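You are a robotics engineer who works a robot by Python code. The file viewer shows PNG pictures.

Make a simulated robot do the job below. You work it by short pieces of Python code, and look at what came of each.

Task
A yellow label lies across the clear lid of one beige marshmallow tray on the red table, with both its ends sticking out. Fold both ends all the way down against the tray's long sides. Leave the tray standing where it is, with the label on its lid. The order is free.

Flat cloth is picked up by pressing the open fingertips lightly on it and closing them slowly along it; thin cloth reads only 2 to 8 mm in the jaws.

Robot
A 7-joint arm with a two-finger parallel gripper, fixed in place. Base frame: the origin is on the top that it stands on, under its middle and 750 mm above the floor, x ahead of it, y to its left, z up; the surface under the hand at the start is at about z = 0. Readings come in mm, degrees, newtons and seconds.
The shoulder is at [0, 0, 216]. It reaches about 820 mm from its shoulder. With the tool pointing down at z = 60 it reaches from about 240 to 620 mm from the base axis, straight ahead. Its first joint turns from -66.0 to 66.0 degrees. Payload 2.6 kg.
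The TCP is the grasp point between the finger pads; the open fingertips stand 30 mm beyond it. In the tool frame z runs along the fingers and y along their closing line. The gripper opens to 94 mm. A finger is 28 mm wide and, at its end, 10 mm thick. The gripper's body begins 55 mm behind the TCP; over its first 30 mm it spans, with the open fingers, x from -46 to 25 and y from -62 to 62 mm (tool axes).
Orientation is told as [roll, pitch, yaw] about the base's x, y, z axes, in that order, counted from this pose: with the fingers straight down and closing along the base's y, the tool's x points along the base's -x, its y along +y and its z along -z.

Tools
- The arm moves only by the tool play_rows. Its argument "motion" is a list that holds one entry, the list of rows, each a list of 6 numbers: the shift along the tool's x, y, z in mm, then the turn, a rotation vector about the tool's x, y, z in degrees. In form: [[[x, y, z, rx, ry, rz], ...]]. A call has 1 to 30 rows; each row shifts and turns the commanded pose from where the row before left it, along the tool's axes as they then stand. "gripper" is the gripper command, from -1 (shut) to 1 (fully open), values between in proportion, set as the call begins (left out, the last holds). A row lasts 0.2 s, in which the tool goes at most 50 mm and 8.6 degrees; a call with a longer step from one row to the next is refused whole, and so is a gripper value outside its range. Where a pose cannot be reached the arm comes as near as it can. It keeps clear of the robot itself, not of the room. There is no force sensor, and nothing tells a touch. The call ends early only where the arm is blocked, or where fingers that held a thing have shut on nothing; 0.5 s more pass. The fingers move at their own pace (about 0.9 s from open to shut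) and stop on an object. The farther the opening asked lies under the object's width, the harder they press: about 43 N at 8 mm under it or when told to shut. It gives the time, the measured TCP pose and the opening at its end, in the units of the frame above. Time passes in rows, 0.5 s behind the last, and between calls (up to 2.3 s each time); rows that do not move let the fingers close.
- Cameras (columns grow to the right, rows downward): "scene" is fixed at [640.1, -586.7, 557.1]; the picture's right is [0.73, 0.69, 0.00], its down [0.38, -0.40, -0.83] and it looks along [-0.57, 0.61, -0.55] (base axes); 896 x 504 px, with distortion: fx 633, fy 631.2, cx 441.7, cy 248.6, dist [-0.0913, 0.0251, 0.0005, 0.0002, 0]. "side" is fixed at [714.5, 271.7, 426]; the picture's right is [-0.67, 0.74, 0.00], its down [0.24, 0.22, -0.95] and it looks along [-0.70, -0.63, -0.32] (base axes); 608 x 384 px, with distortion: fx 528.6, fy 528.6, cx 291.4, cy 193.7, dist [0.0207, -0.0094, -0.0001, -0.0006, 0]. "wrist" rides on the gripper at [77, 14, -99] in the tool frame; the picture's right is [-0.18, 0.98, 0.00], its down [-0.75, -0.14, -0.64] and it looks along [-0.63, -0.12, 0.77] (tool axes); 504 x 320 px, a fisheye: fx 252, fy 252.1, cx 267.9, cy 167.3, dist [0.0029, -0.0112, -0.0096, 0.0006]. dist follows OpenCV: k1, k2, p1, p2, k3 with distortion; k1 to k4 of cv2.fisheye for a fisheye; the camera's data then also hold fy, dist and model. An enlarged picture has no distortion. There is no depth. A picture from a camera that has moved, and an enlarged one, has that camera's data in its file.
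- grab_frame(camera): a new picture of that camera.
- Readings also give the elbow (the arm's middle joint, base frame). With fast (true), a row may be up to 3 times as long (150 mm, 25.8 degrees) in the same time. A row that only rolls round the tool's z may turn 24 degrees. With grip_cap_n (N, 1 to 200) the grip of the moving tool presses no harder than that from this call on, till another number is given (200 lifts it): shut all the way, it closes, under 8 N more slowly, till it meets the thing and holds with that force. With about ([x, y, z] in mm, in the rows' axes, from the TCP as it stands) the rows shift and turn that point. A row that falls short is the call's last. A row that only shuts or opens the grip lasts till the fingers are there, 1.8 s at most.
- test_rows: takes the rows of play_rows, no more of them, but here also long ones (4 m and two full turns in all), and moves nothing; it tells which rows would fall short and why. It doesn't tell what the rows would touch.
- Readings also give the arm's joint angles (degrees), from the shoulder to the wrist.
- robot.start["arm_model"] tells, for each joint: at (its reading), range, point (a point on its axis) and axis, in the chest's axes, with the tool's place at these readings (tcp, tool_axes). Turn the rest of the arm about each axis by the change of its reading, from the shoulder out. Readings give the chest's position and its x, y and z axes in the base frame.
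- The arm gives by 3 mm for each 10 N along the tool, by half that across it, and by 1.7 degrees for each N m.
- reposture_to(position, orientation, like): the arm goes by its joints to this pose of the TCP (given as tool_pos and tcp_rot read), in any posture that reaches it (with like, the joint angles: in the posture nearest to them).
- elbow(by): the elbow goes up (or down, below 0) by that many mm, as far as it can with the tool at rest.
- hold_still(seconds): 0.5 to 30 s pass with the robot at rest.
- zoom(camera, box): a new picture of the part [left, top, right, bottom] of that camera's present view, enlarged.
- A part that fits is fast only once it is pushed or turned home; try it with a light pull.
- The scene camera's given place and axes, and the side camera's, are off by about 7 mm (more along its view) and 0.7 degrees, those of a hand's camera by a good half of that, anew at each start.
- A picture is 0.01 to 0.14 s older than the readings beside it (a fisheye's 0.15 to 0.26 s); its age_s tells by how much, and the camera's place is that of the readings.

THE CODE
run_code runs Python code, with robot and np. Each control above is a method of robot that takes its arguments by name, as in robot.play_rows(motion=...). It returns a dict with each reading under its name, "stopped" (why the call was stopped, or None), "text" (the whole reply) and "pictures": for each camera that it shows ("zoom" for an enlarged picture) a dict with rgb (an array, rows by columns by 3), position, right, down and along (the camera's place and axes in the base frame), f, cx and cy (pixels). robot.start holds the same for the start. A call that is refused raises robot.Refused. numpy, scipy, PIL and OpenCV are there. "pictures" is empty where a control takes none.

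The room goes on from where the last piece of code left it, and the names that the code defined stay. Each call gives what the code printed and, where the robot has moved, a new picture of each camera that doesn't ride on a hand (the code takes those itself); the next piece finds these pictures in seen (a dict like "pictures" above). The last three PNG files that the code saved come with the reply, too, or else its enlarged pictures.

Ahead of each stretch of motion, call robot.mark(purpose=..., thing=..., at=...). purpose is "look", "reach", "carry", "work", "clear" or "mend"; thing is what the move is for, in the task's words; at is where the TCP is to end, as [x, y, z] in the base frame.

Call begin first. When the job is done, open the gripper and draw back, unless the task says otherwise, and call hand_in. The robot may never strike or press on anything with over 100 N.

Request:
begin()

```text
The code runs in /workdir/runs/start0.
time_s: 0.0
tool_pos: [438.7, -199.4, 245.4]
tcp_rot: [0.0, 0.0, 0.1]
width: 93.9
joint angles: [24.3, 28.5, -0.3, 72.1, -28.5, 95.0, -53.2]
elbow: [158.5, -71.6, 474.9]
chest position: [-0.7, 0.6, 215.6]
chest axes: [[1.0, 0.0, 0.0], [0.0, 1.0, 0.0], [0.0, 0.0, 1.0]]
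at 0 s; pictures: scene, side
```

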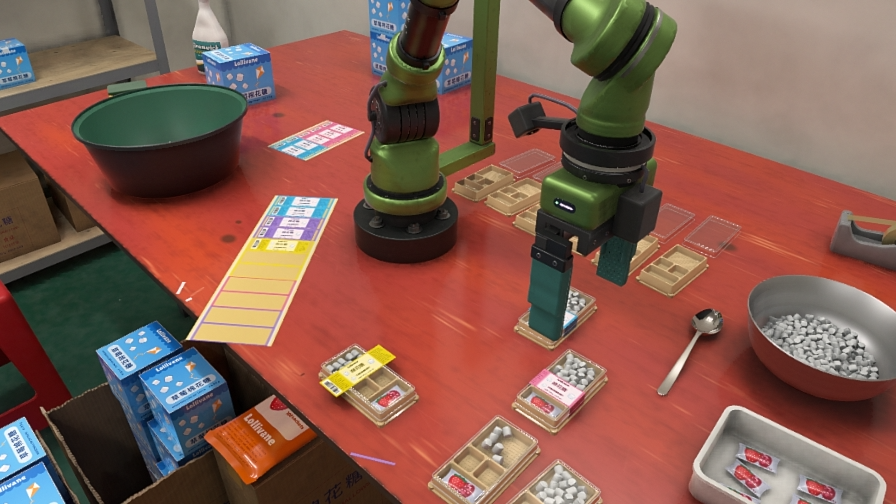

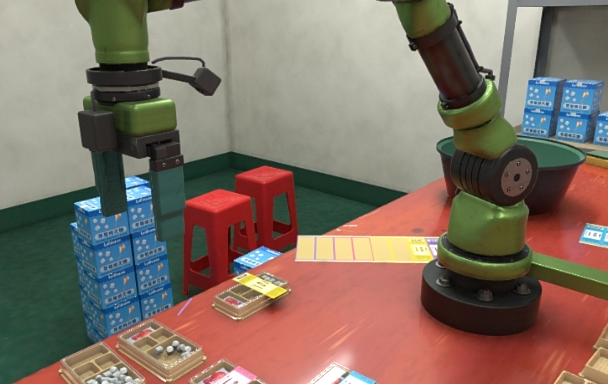

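```python
print(robot.start.keys())
print(robot.start['text'])
print(robot.start['arm_model'])
for k,v in robot.start['pictures'].items():
    print(k,{a:b for a,b in v.items() if a!='rgb'})
z1=robot.zoom(camera='scene',box=[305,325,435,440])
z2=robot.zoom(camera='side',box=[200,250,305,330])
w=robot.grab_frame(camera='wrist')
for z in (z1,z2,w):
    for k,v in z['pictures'].items():
        print(k,v['rgb'].shape,{a:b for a,b in v.items() if a!='rgb'})
from PIL import Image
Image.fromarray(z1['pictures']['zoom']['rgb']).save('a.png')
Image.fromarray(z2['pictures']['zoom']['rgb']).save('b.png')
Image.fromarray(w['pictures']['wrist']['rgb']).save('c.png')
```

```text
dict_keys(['stopped', 'text', 'time_s', 'tool_pos', 'tcp_rot', 'width', 'joint angles', 'elbow', 'chest position', 'chest axes', 'pictures', 'arm_model'])
time_s: 0.0
tool_pos: [438.7, -199.4, 245.4]
tcp_rot: [0.0, 0.0, 0.1]
width: 93.9
joint angles: [24.3, 28.5, -0.3, 72.1, -28.5, 95.0, -53.2]
elbow: [158.5, -71.6, 474.9]
chest position: [-0.7, 0.6, 215.6]
chest axes: [[1.0, 0.0, 0.0], [0.0, 1.0, 0.0], [0.0, 0.0, 1.0]]
{'at': [24.25, 28.53, -0.3, 72.11, -28.49, 94.99, -53.17], 'range': [[-64.0, 64.0], [-84.0, 118.0], [-147.0, 147.0], [2.0, 147.0], [-164.0, 164.0], [-164.0, 164.0], [-172.0, 172.0]], 'point': [[0.0, 0.0, -116.0], [0.0, 0.0, 0.0], [40.5, -18.2, 81.7], [157.2, -71.0, 259.1], [250.6, -113.5, 268.1], [439.1, -199.6, 229.2], [439.1, -199.6, 164.2]], 'axis': [[0.0, 0.0, -1.0], [0.4108, 0.9117, 0.0], [0.4355, -0.1962, 0.8785], [0.4149, 0.9099, -0.0025], [0.894, -0.4082, -0.1846], [0.6932, 0.5191, -0.5001], [0.0002, -0.0002, -1.0]], 'slides': [False, False, False, False, False, False, False], 'tcp': [439.1, -199.6, 29.2], 'tool_axes': [[-1.0, -0.0002, -0.0002], [-0.0002, 1.0, -0.0002], [0.0002, -0.0002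, -1.0]]}
scene {'position': array([ 640.1, -586.7,  557.1]), 'right': array([0.728 , 0.6855, 0.    ]), 'down': array([ 0.3777, -0.4011, -0.8346]), 'along': array([-0.5721,  0.6076, -0.5509]), 'f': 633.0, 'cx': 441.7, 'cy': 248.6, 'fy': 631.2, 'dist': array([-0.0913,  0.0251,  0.0005,  0.0002,  0.    ]), 'model': 'radial', 'age_s': 0.101}
wrist {'position': array([ 361.7, -185.2,  344.5]), 'right': array([ 1.837e-01,  9.829e-01, -4.000e-04]), 'down': array([ 0.7539, -0.1407,  0.6418]), 'along': array([ 0.6308, -0.1182, -0.7668]), 'f': 252.0, 'cx': 267.9, 'cy': 167.3, 'fy': 252.1, 'dist': array([ 0.0029, -0.0112, -0.0096,  0.0006]), 'model': 'fisheye', 'age_s': 0.247}
side {'position': array([714.5, 271.7, 426. ]), 'right': array([-0.6678,  0.7443,  0.    ]), 'down': array([ 0.2408,  0.2161, -0.9462]), 'along': array([-0.7043, -0.6319, -0.3235]), 'f': 528.6, 'cx': 291.4, 'cy': 193.7, 'fy': 528.6, 'dist': array([ 0.0207, -0.0094, -0.0001, -0.0006,  0.    ]), 'model': 'radial', 'age_s': 0.094}
zoom (506, 896, 3) {'position': array([ 640.1, -586.7,  557.1]), 'right': array([0.728 , 0.6855, 0.    ]), 'down': array([ 0.3777, -0.4011, -0.8346]), 'along': array([-0.5721,  0.6076, -0.5509]), 'f': 2722.3, 'cx': 759.8, 'cy': -329.9, 'age_s': 0.101}
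zoom (384, 608, 3) {'position': array([714.5, 271.7, 426. ]), 'right': array([-0.6678,  0.7443,  0.    ]), 'down': array([ 0.2408,  0.2161, -0.9462]), 'along': array([-0.7043, -0.6319, -0.3235]), 'f': 2541.4, 'cx': 490.7, 'cy': -270.7, 'age_s': 0.094}
wrist (320, 504, 3) {'position': array([ 361.7, -185.2,  344.5]), 'right': array([ 1.837e-01,  9.829e-01, -4.000e-04]), 'down': array([ 0.7539, -0.1407,  0.6418]), 'along': array([ 0.6308, -0.1182, -0.7668]), 'f': 252.0, 'cx': 267.9, 'cy': 167.3, 'fy': 252.1, 'dist': array([ 0.0029, -0.0112, -0.0096,  0.0006]), 'model': 'fisheye', 'age_s': 0.247}
at 0 s; pictures: a.png, b.png, c.png
```

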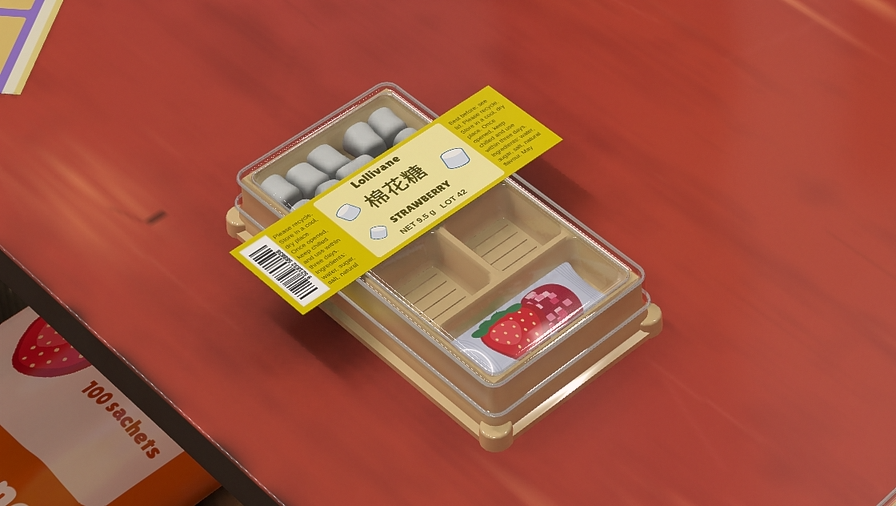

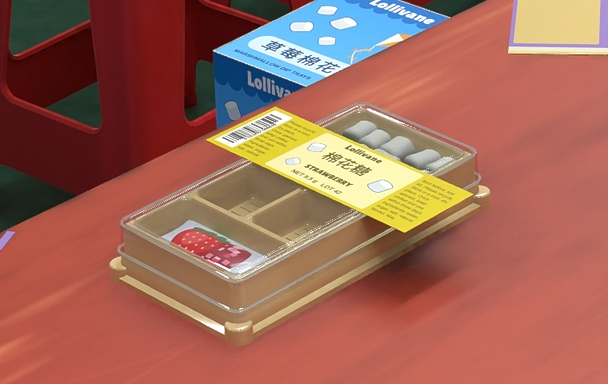

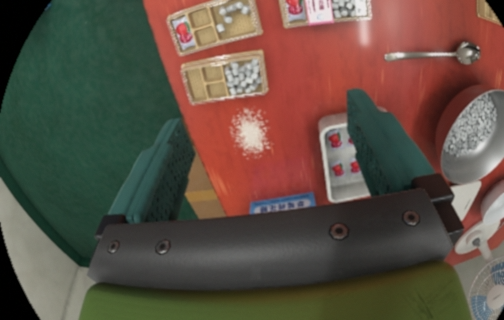

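```python
zs=robot.zoom(camera='scene',box=[310,335,425,430])['pictures']['zoom']
zd=robot.zoom(camera='side',box=[206,266,298,326])['pictures']['zoom']
zp=robot.zoom(camera='scene',box=[500,340,620,440])['pictures']['zoom']
for v in (zs,zd,zp): print(v['rgb'].shape,v['f'],v['cx'],v['cy'])
def up(p,name,s=2):
    im=Image.fromarray(p['rgb']); im.resize((im.width*s,im.height*s),Image.BICUBIC).save(name)
up(zs,'a.png');up(zd,'b.png',3);up(zp,'c.png')
```

```text
(506, 896, 3) 3293.5 837.9 -451.5
(384, 608, 3) 3386.2 556.0 -462.6
(506, 896, 3) 3110.2 -140.4 -451.5
at 0 s; pictures: a.png, b.png, c.png
```

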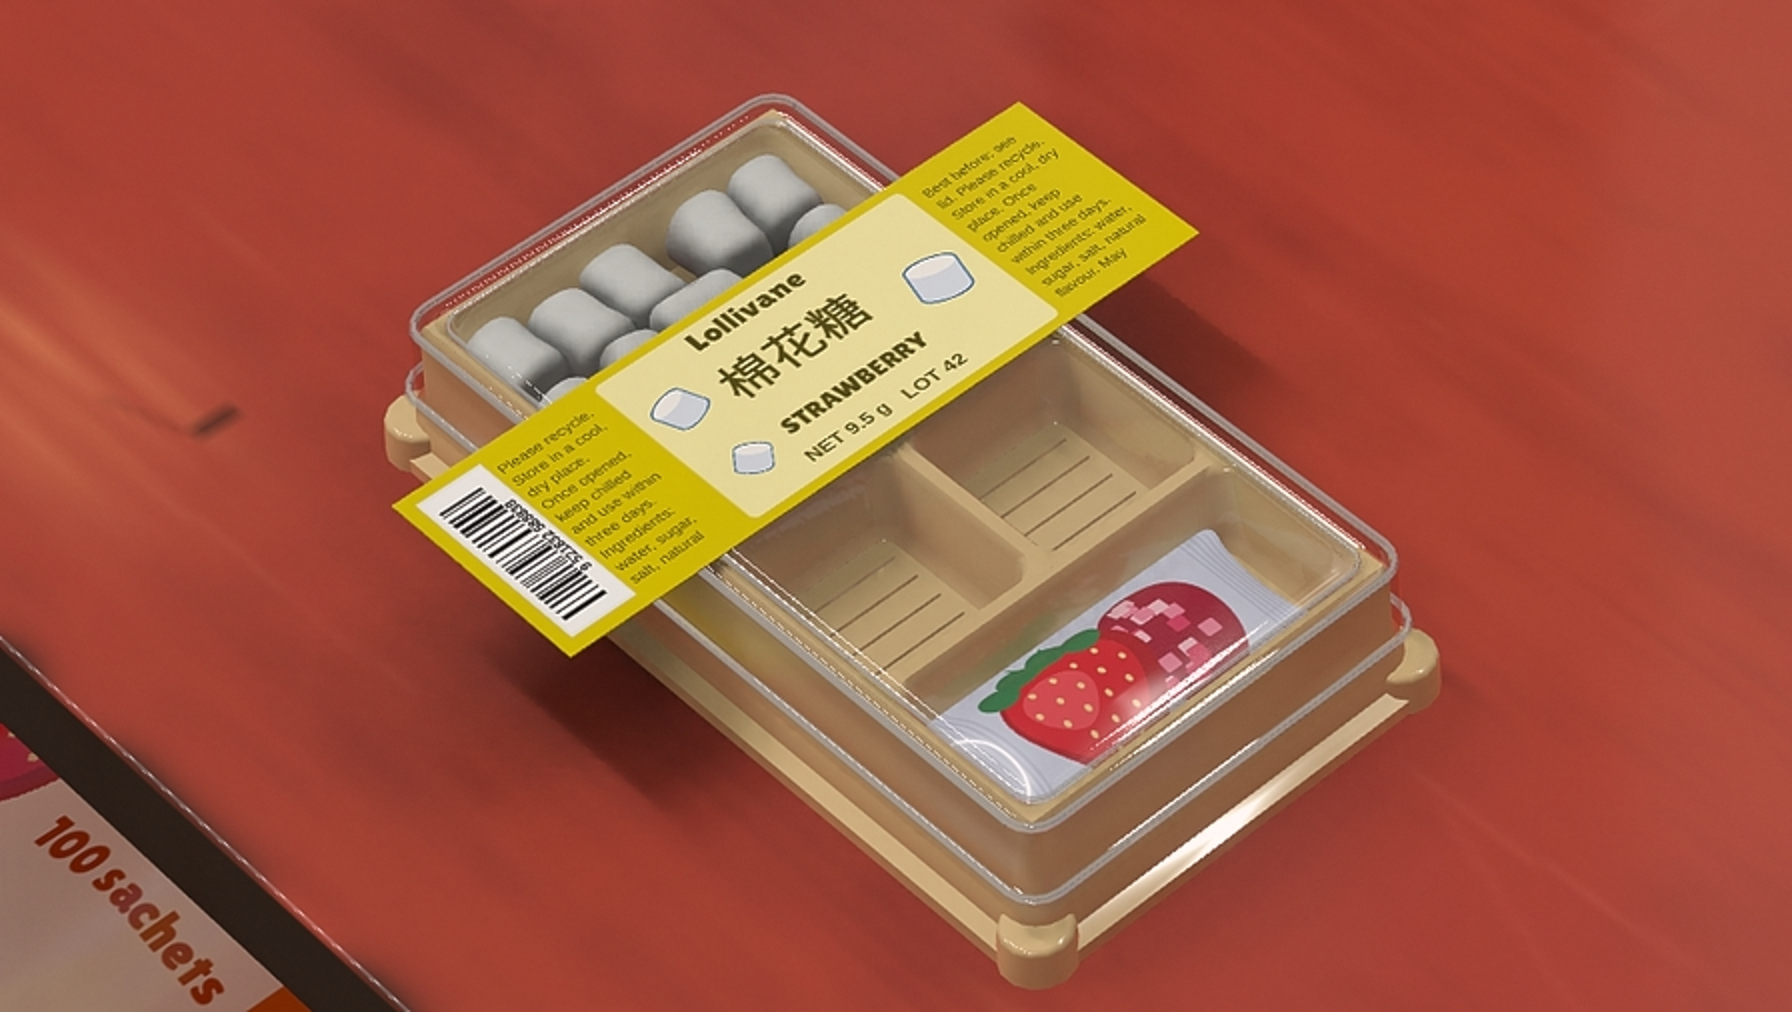

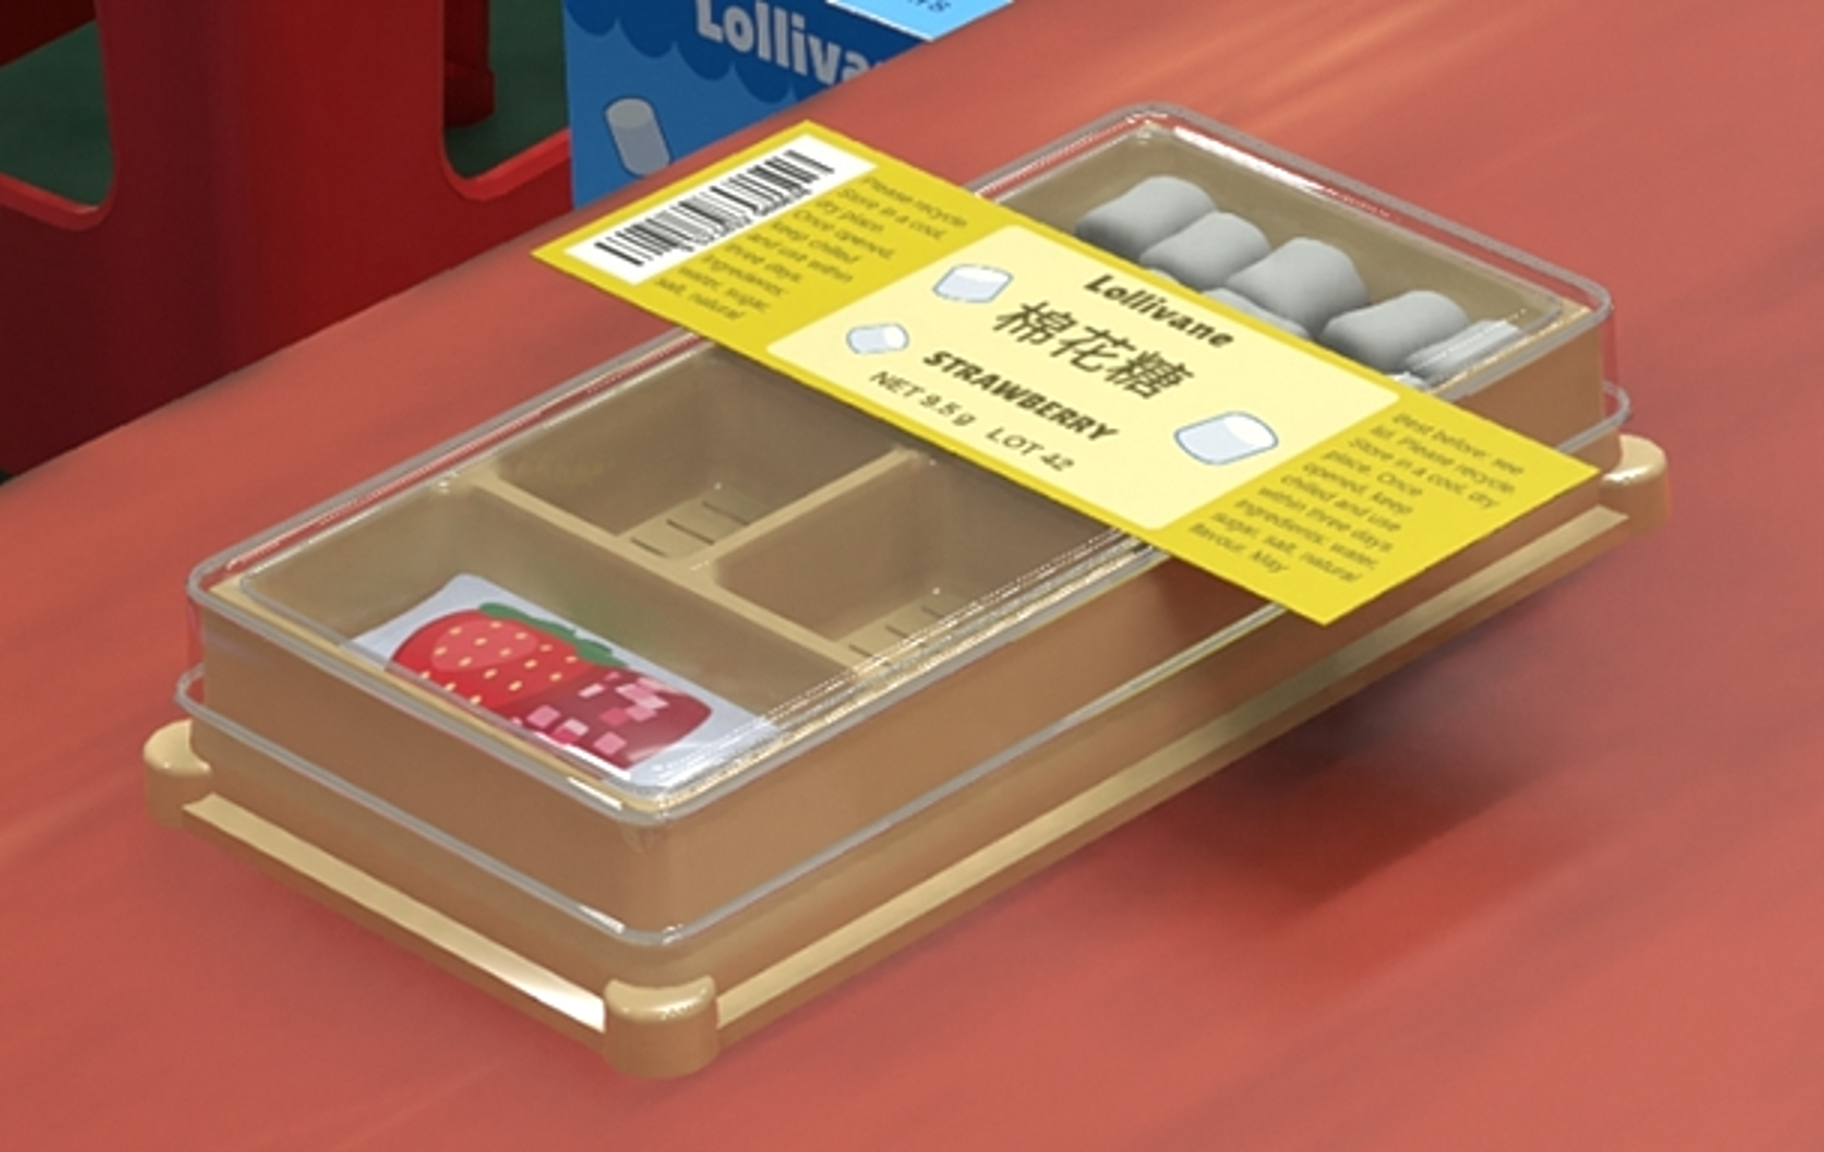

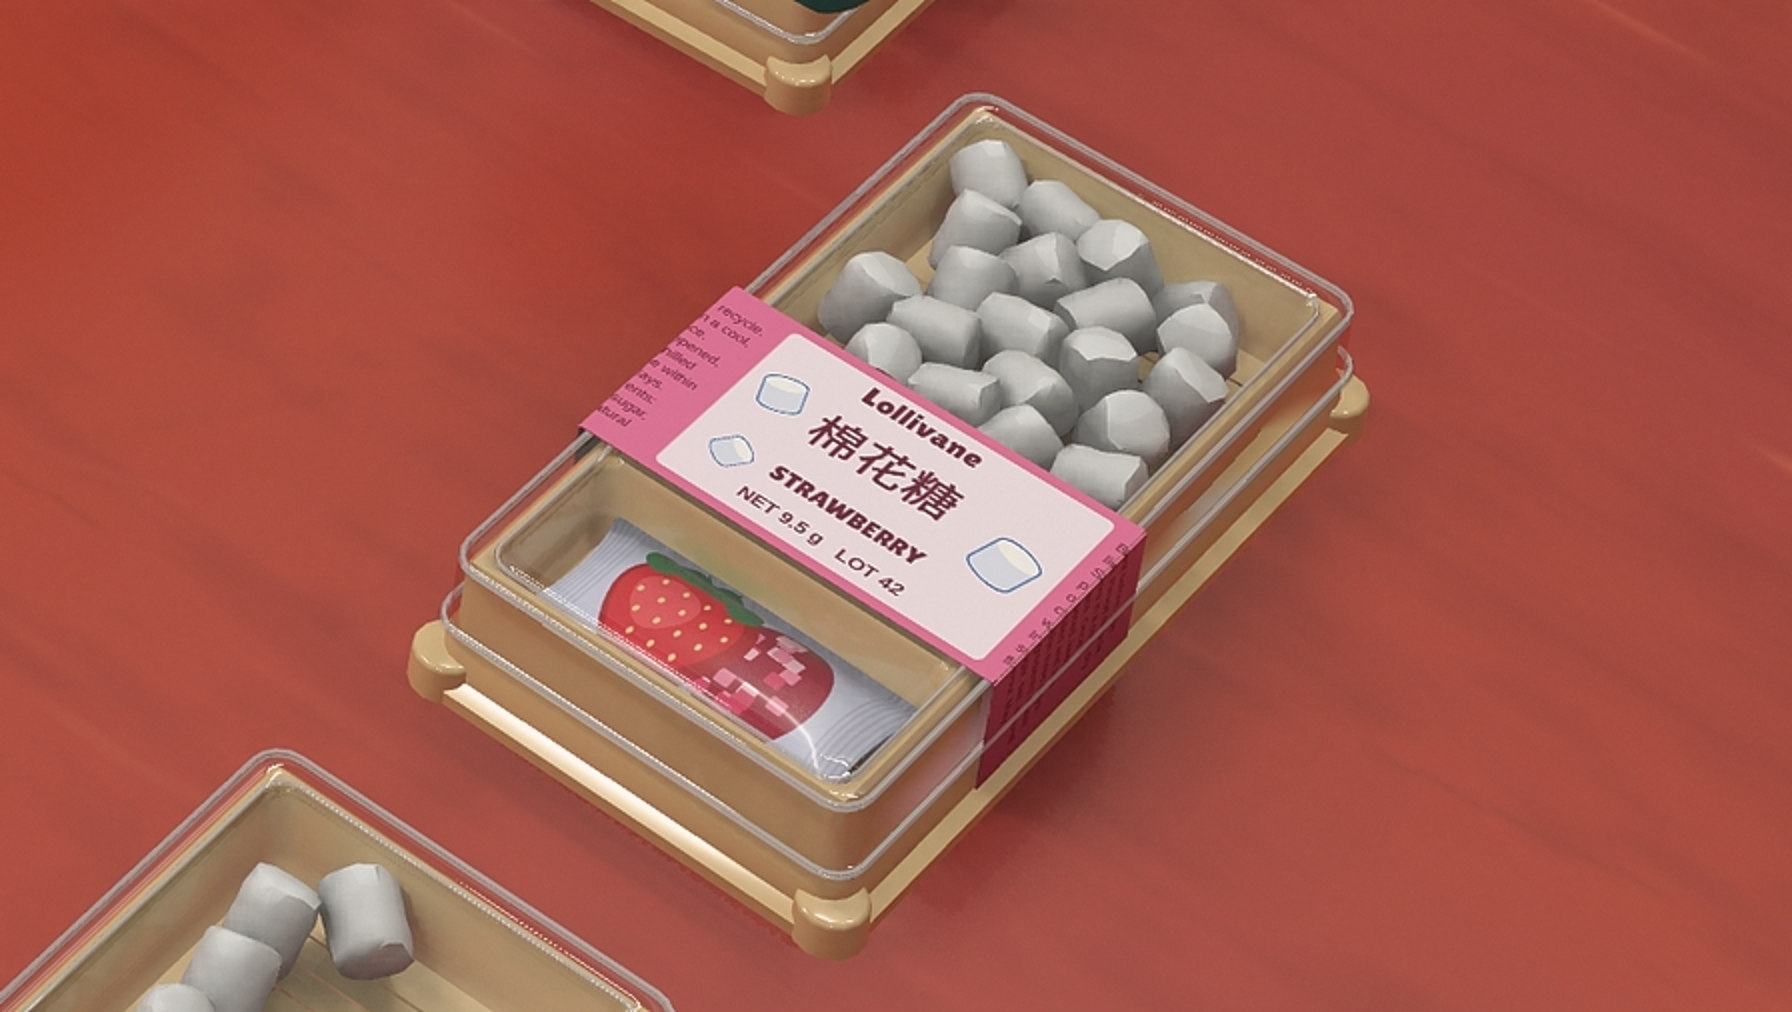

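```python
def ray(p,u,v,s=1):
    u=(u+0.5)/s-0.5; v=(v+0.5)/s-0.5
    d=p['right']*(u-p['cx'])/p['f']+p['down']*(v-p['cy'])/p['f']+p['along']
    return np.array(p['position'],float),d/np.linalg.norm(d)
def tri(rays):
    A=np.zeros((3,3));b=np.zeros(3)
    for o,d in rays:
        M=np.eye(3)-np.outer(d,d);A+=M;b+=M@o
    x=np.linalg.solve(A,b)
    return x,[np.linalg.norm(np.cross(x-o,d)) for o,d in rays]
def onz(r,z):
    o,d=r; return o+d*(z-o[2])/d[2]
np.set_printoptions(precision=1,suppress=True)
pts={'L-y-x':((392,505),(807,121)),'L-y+x':((571,657),(530,252)),'L+y-x':((1019,101),(1598,470)),'L+y+x':((1199,232),(1325,624)),
'W-y-x':((594,383),(1003,222)),'W-y+x':((756,520),(762,349)),'W+y-x':((897,191),(1403,398)),'W+y+x':((1060,315),(1158,530)),
'lid++':((1396,562),(655,822)),'lid+-':((1031,830),(192,585)),'lid--':((412,325),(1147,106)),'lid-+':((774,96),(1610,298)),
'foot++':((1410,655),(661,993)),'foot+-':((1037,930),(183,748))}
P={}
for k,(a,b) in pts.items():
    r1=ray(zs,*a,2);r2=ray(zd,*b,3)
    x,e=tri([r1,r2]);P[k]=x
    print(k,x,np.array(e),onz(r1,28),onz(r2,28))
```

```text
L-y-x [ 180.7 -304.4   24.3] [2.5 2.5] [ 180.6 -305.    28. ] [ 189.6 -297.1   28. ]
L-y+x [ 212.3 -304.7   24. ] [2.3 2.3] [ 212.6 -305.6   28. ] [ 220.8 -297.1   28. ]
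L+y-x [ 181.5 -212.6   24.8] [1.9 1.9] [ 181.9 -213.6   28. ] [ 188.9 -207.4   28. ]
L+y+x [ 212.9 -212.8   24.1] [1.8 1.8] [ 213.7 -214.4   28. ] [ 220.5 -207.    28. ]
W-y-x [ 183.2 -277.8   25.3] [2.7 2.7] [ 182.  -277.8   28. ] [ 191.2 -271.9   28. ]
W-y+x [ 211.1 -277.9   24.1] [2.2 2.2] [ 211.5 -279.    28. ] [ 219.4 -270.9   28. ]
W+y-x [ 182.7 -232.7   24.5] [2.1 2.1] [ 183.1 -233.8   28. ] [ 190.7 -226.8   28. ]
W+y+x [ 211.  -232.9   23.9] [1.7 1.7] [ 212.1 -234.6   28. ] [ 218.8 -226.6   28. ]
lid++ [ 265.3 -232.4   22.2] [1.8 1.8] [ 267.2 -235.2   28. ] [ 274.3 -224.    28. ]
lid+- [ 265.  -285.8   22.1] [2.2 2.2] [ 266.4 -288.    28. ] [ 274.7 -276.2   28. ]
lid-- [ 159.  -285.1   23.9] [2.3 2.3] [ 159.7 -286.1   28. ] [ 168.5 -277.6   28. ]
lid-+ [ 159.2 -231.7   24.3] [1.8 1.8] [ 160.1 -233.    28. ] [ 167.3 -225.7   28. ]
foot++ [ 266.1 -231.6    8. ] [1.6 1.6] [ 277.9 -243.7   28. ] [ 289.9 -206.6   28. ]
foot+- [ 265.9 -286.6    7.8] [2.4 2.4] [ 276.8 -296.5   28. ] [ 290.8 -258.1   28. ]
at 0 s; pictures: none, as the robot has not moved
```

```python
gs=robot.zoom(camera='scene',box=[505,215,665,350])['pictures']['zoom']
gd=robot.zoom(camera='side',box=[70,135,210,250])['pictures']['zoom']
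up(gs,'a.png');up(gd,'b.png',3)
w0=robot.grab_frame(camera='wrist')['pictures']['wrist']
up(w0,'c.png',3)
```

```text
at 0 s; pictures: a.png, b.png, c.png
```

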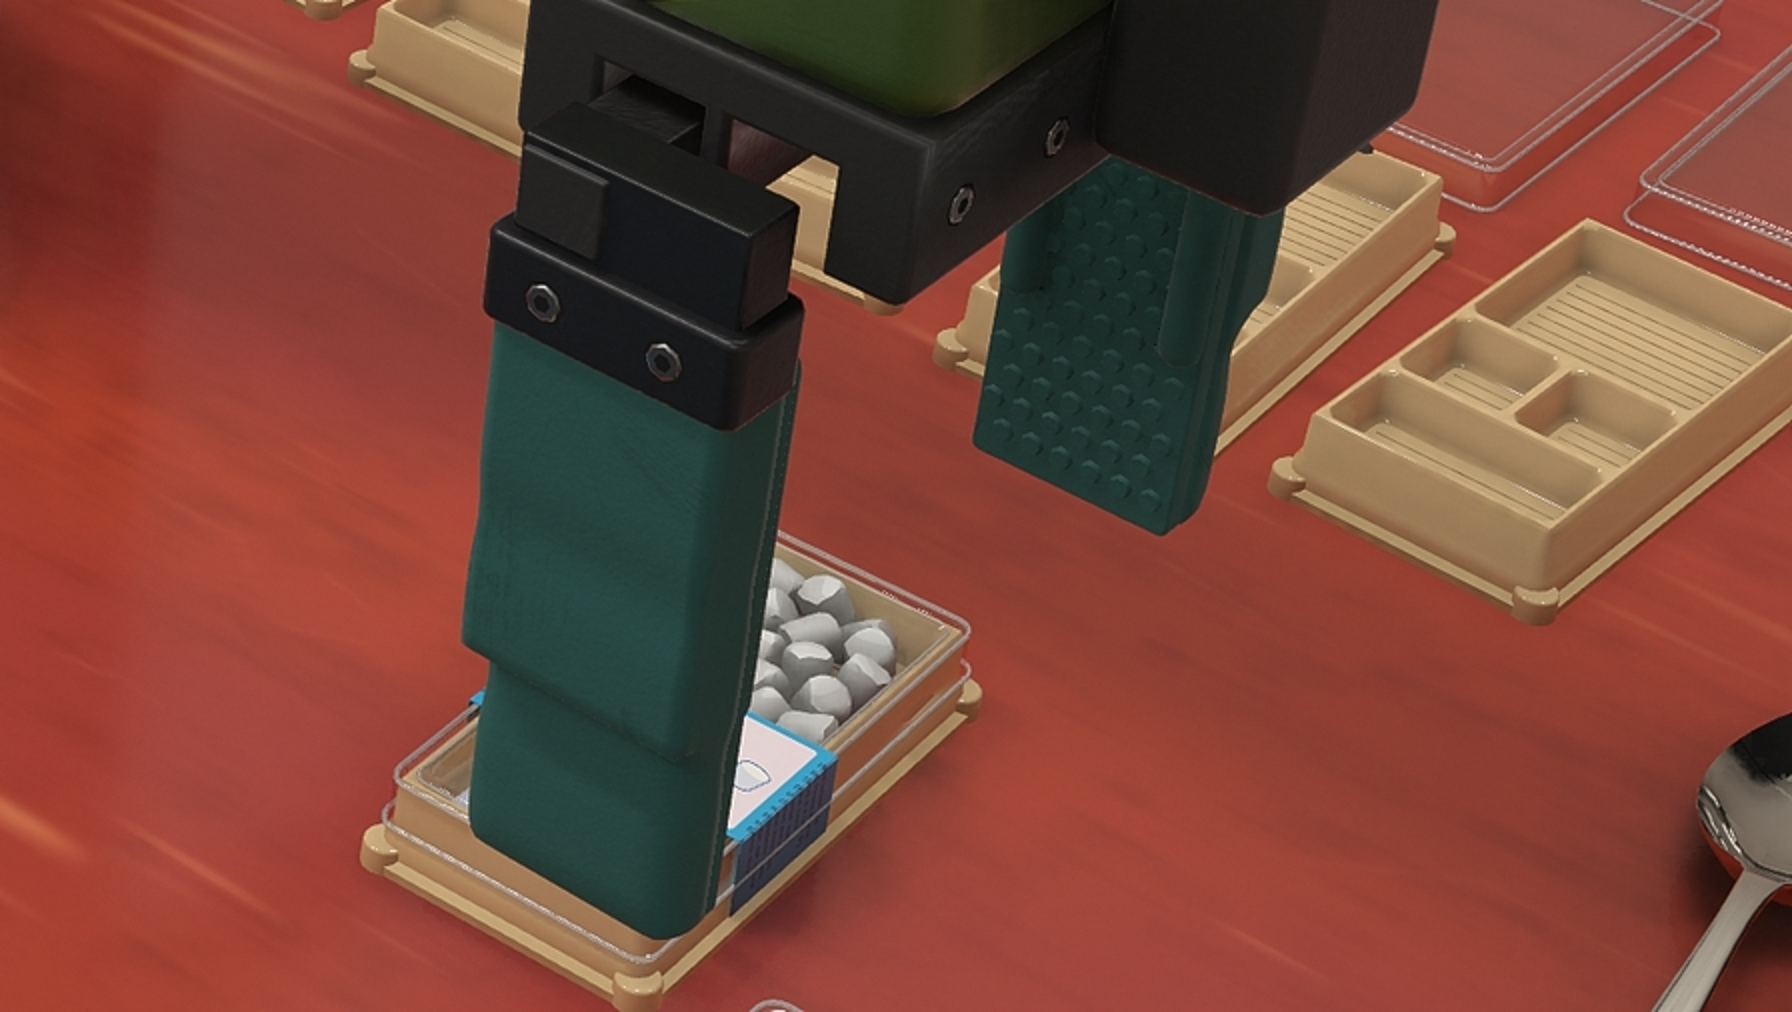

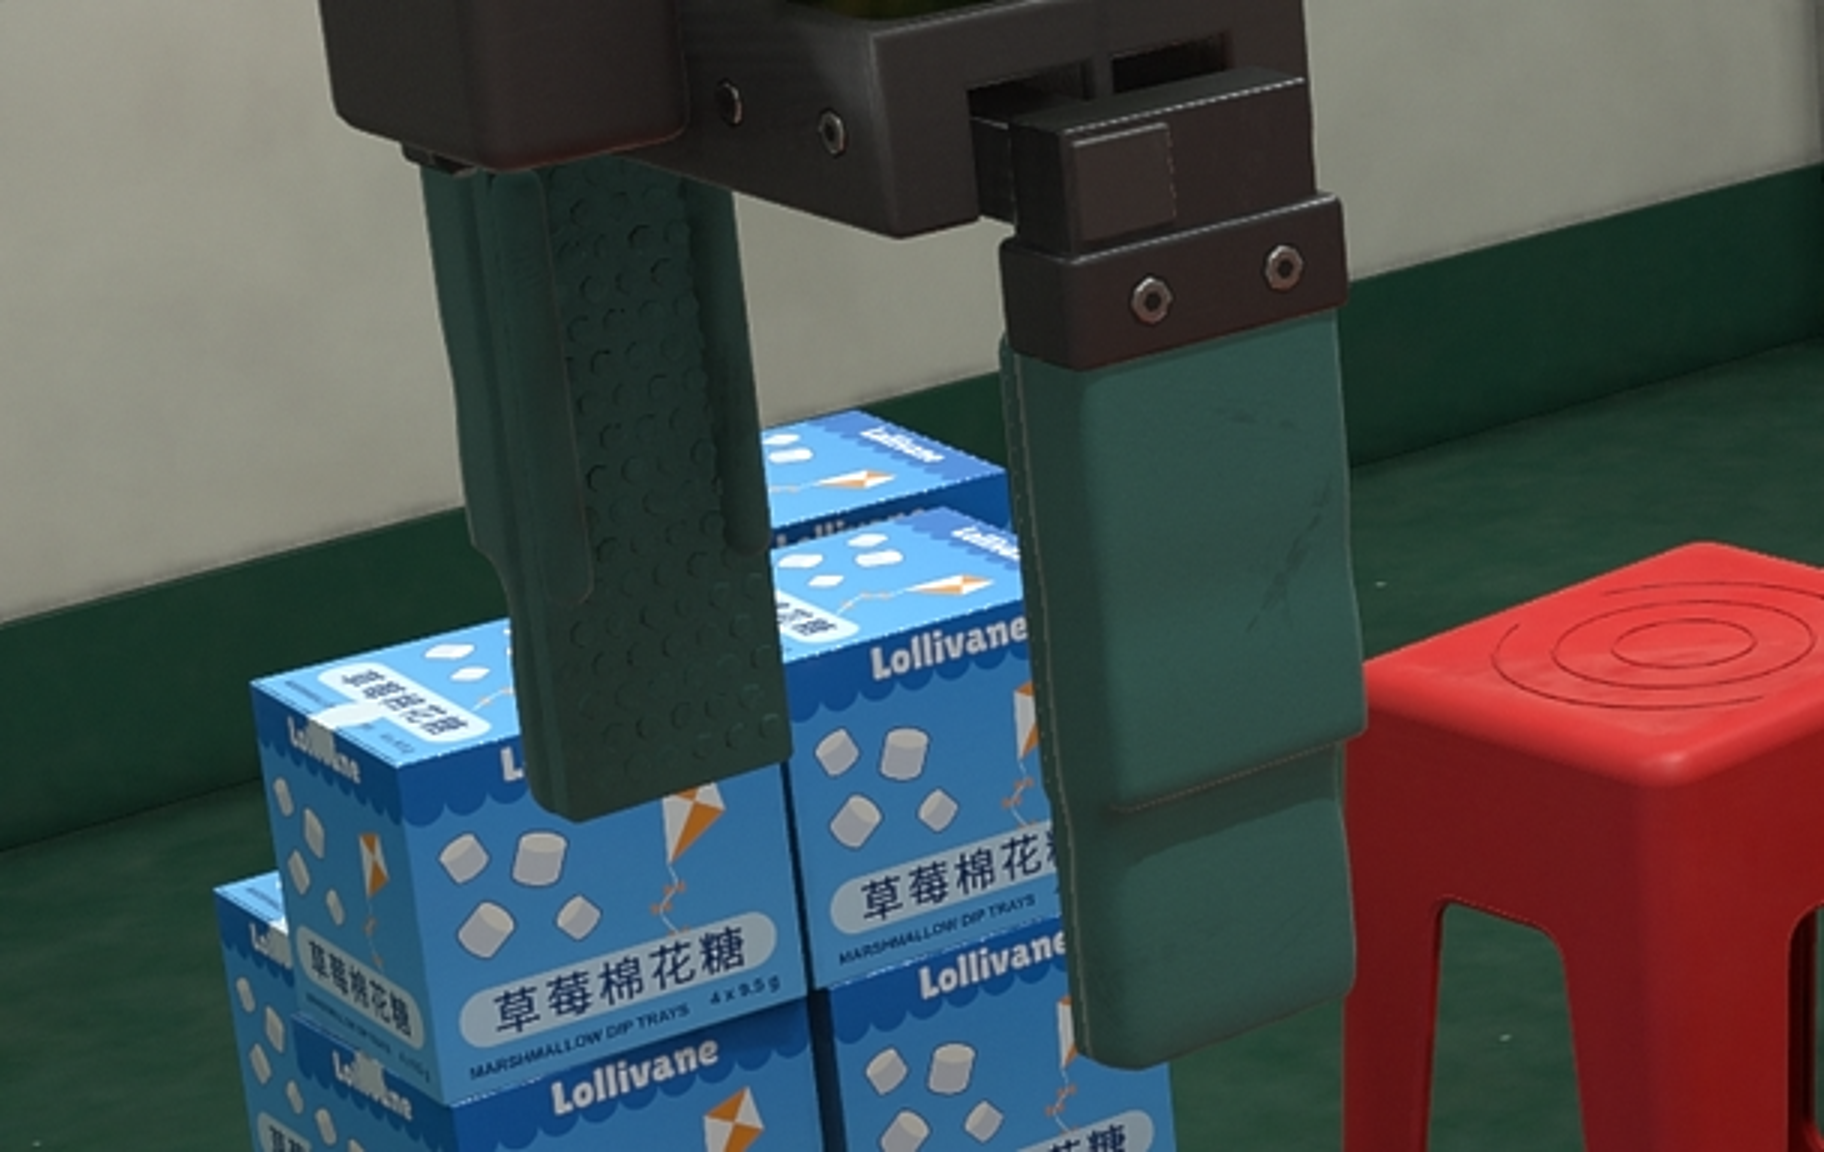

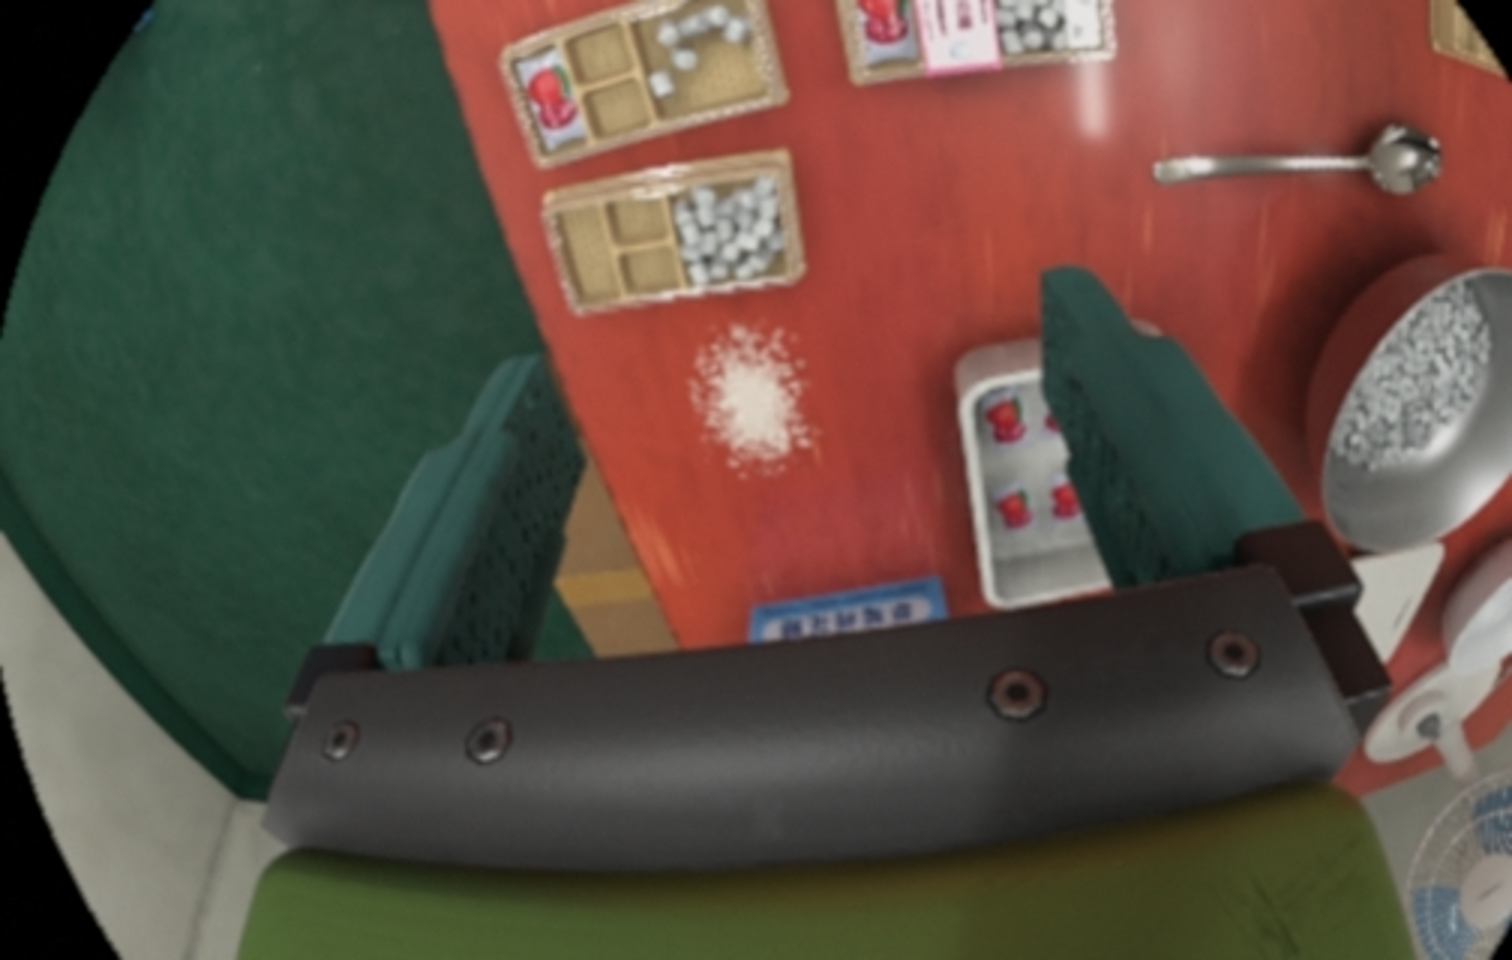

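```python
from scipy.spatial.transform import Rotation as Rot
def proj(p,X,s=1):
    d=np.array(X,float)-p['position']
    u=p['f']*(d@p['right'])/(d@p['along'])+p['cx']; v=p['f']*(d@p['down'])/(d@p['along'])+p['cy']
    return np.array([(u+.5)*s-.5,(v+.5)*s-.5])
T=np.array(robot.start['tool_pos'])
for sy in (1,-1):
  for sx in (1,-1):
    X=T+[14*sx,47*sy,-30]
    print(sx,sy,proj(gs,X,2),proj(gd,X,3))
print(gs['f'],gd['f'])
R0=np.diag([-1.,1,-1])
def Rtool(rpy): return Rot.from_euler('xyz',rpy,degrees=True).as_matrix()@R0
d=np.array([197,-259,85])-T
print(robot.test_rows(motion=[[list(R0.T@d)+[0,0,0],[0,0,50,0,0,0]]])['text'])
bs=robot.zoom(camera='scene',box=[335,165,480,275])['pictures']['zoom']
bd=robot.zoom(camera='side',box=[405,235,560,345])['pictures']['zoom']
up(bs,'a.png');up(bd,'b.png',3)
```

```text
1 1 [1174.5  587.5] [ 991.8 1042.4]
-1 1 [971.6 492.3] [1227.6  959.6]
1 -1 [728.5 976.2] [499.2 810.2]
-1 -1 [517.  858.5] [727.9 743.3]
2334.6 1766.8
every row is in reach
at 0 s; pictures: scene, side, a.png, b.png
```

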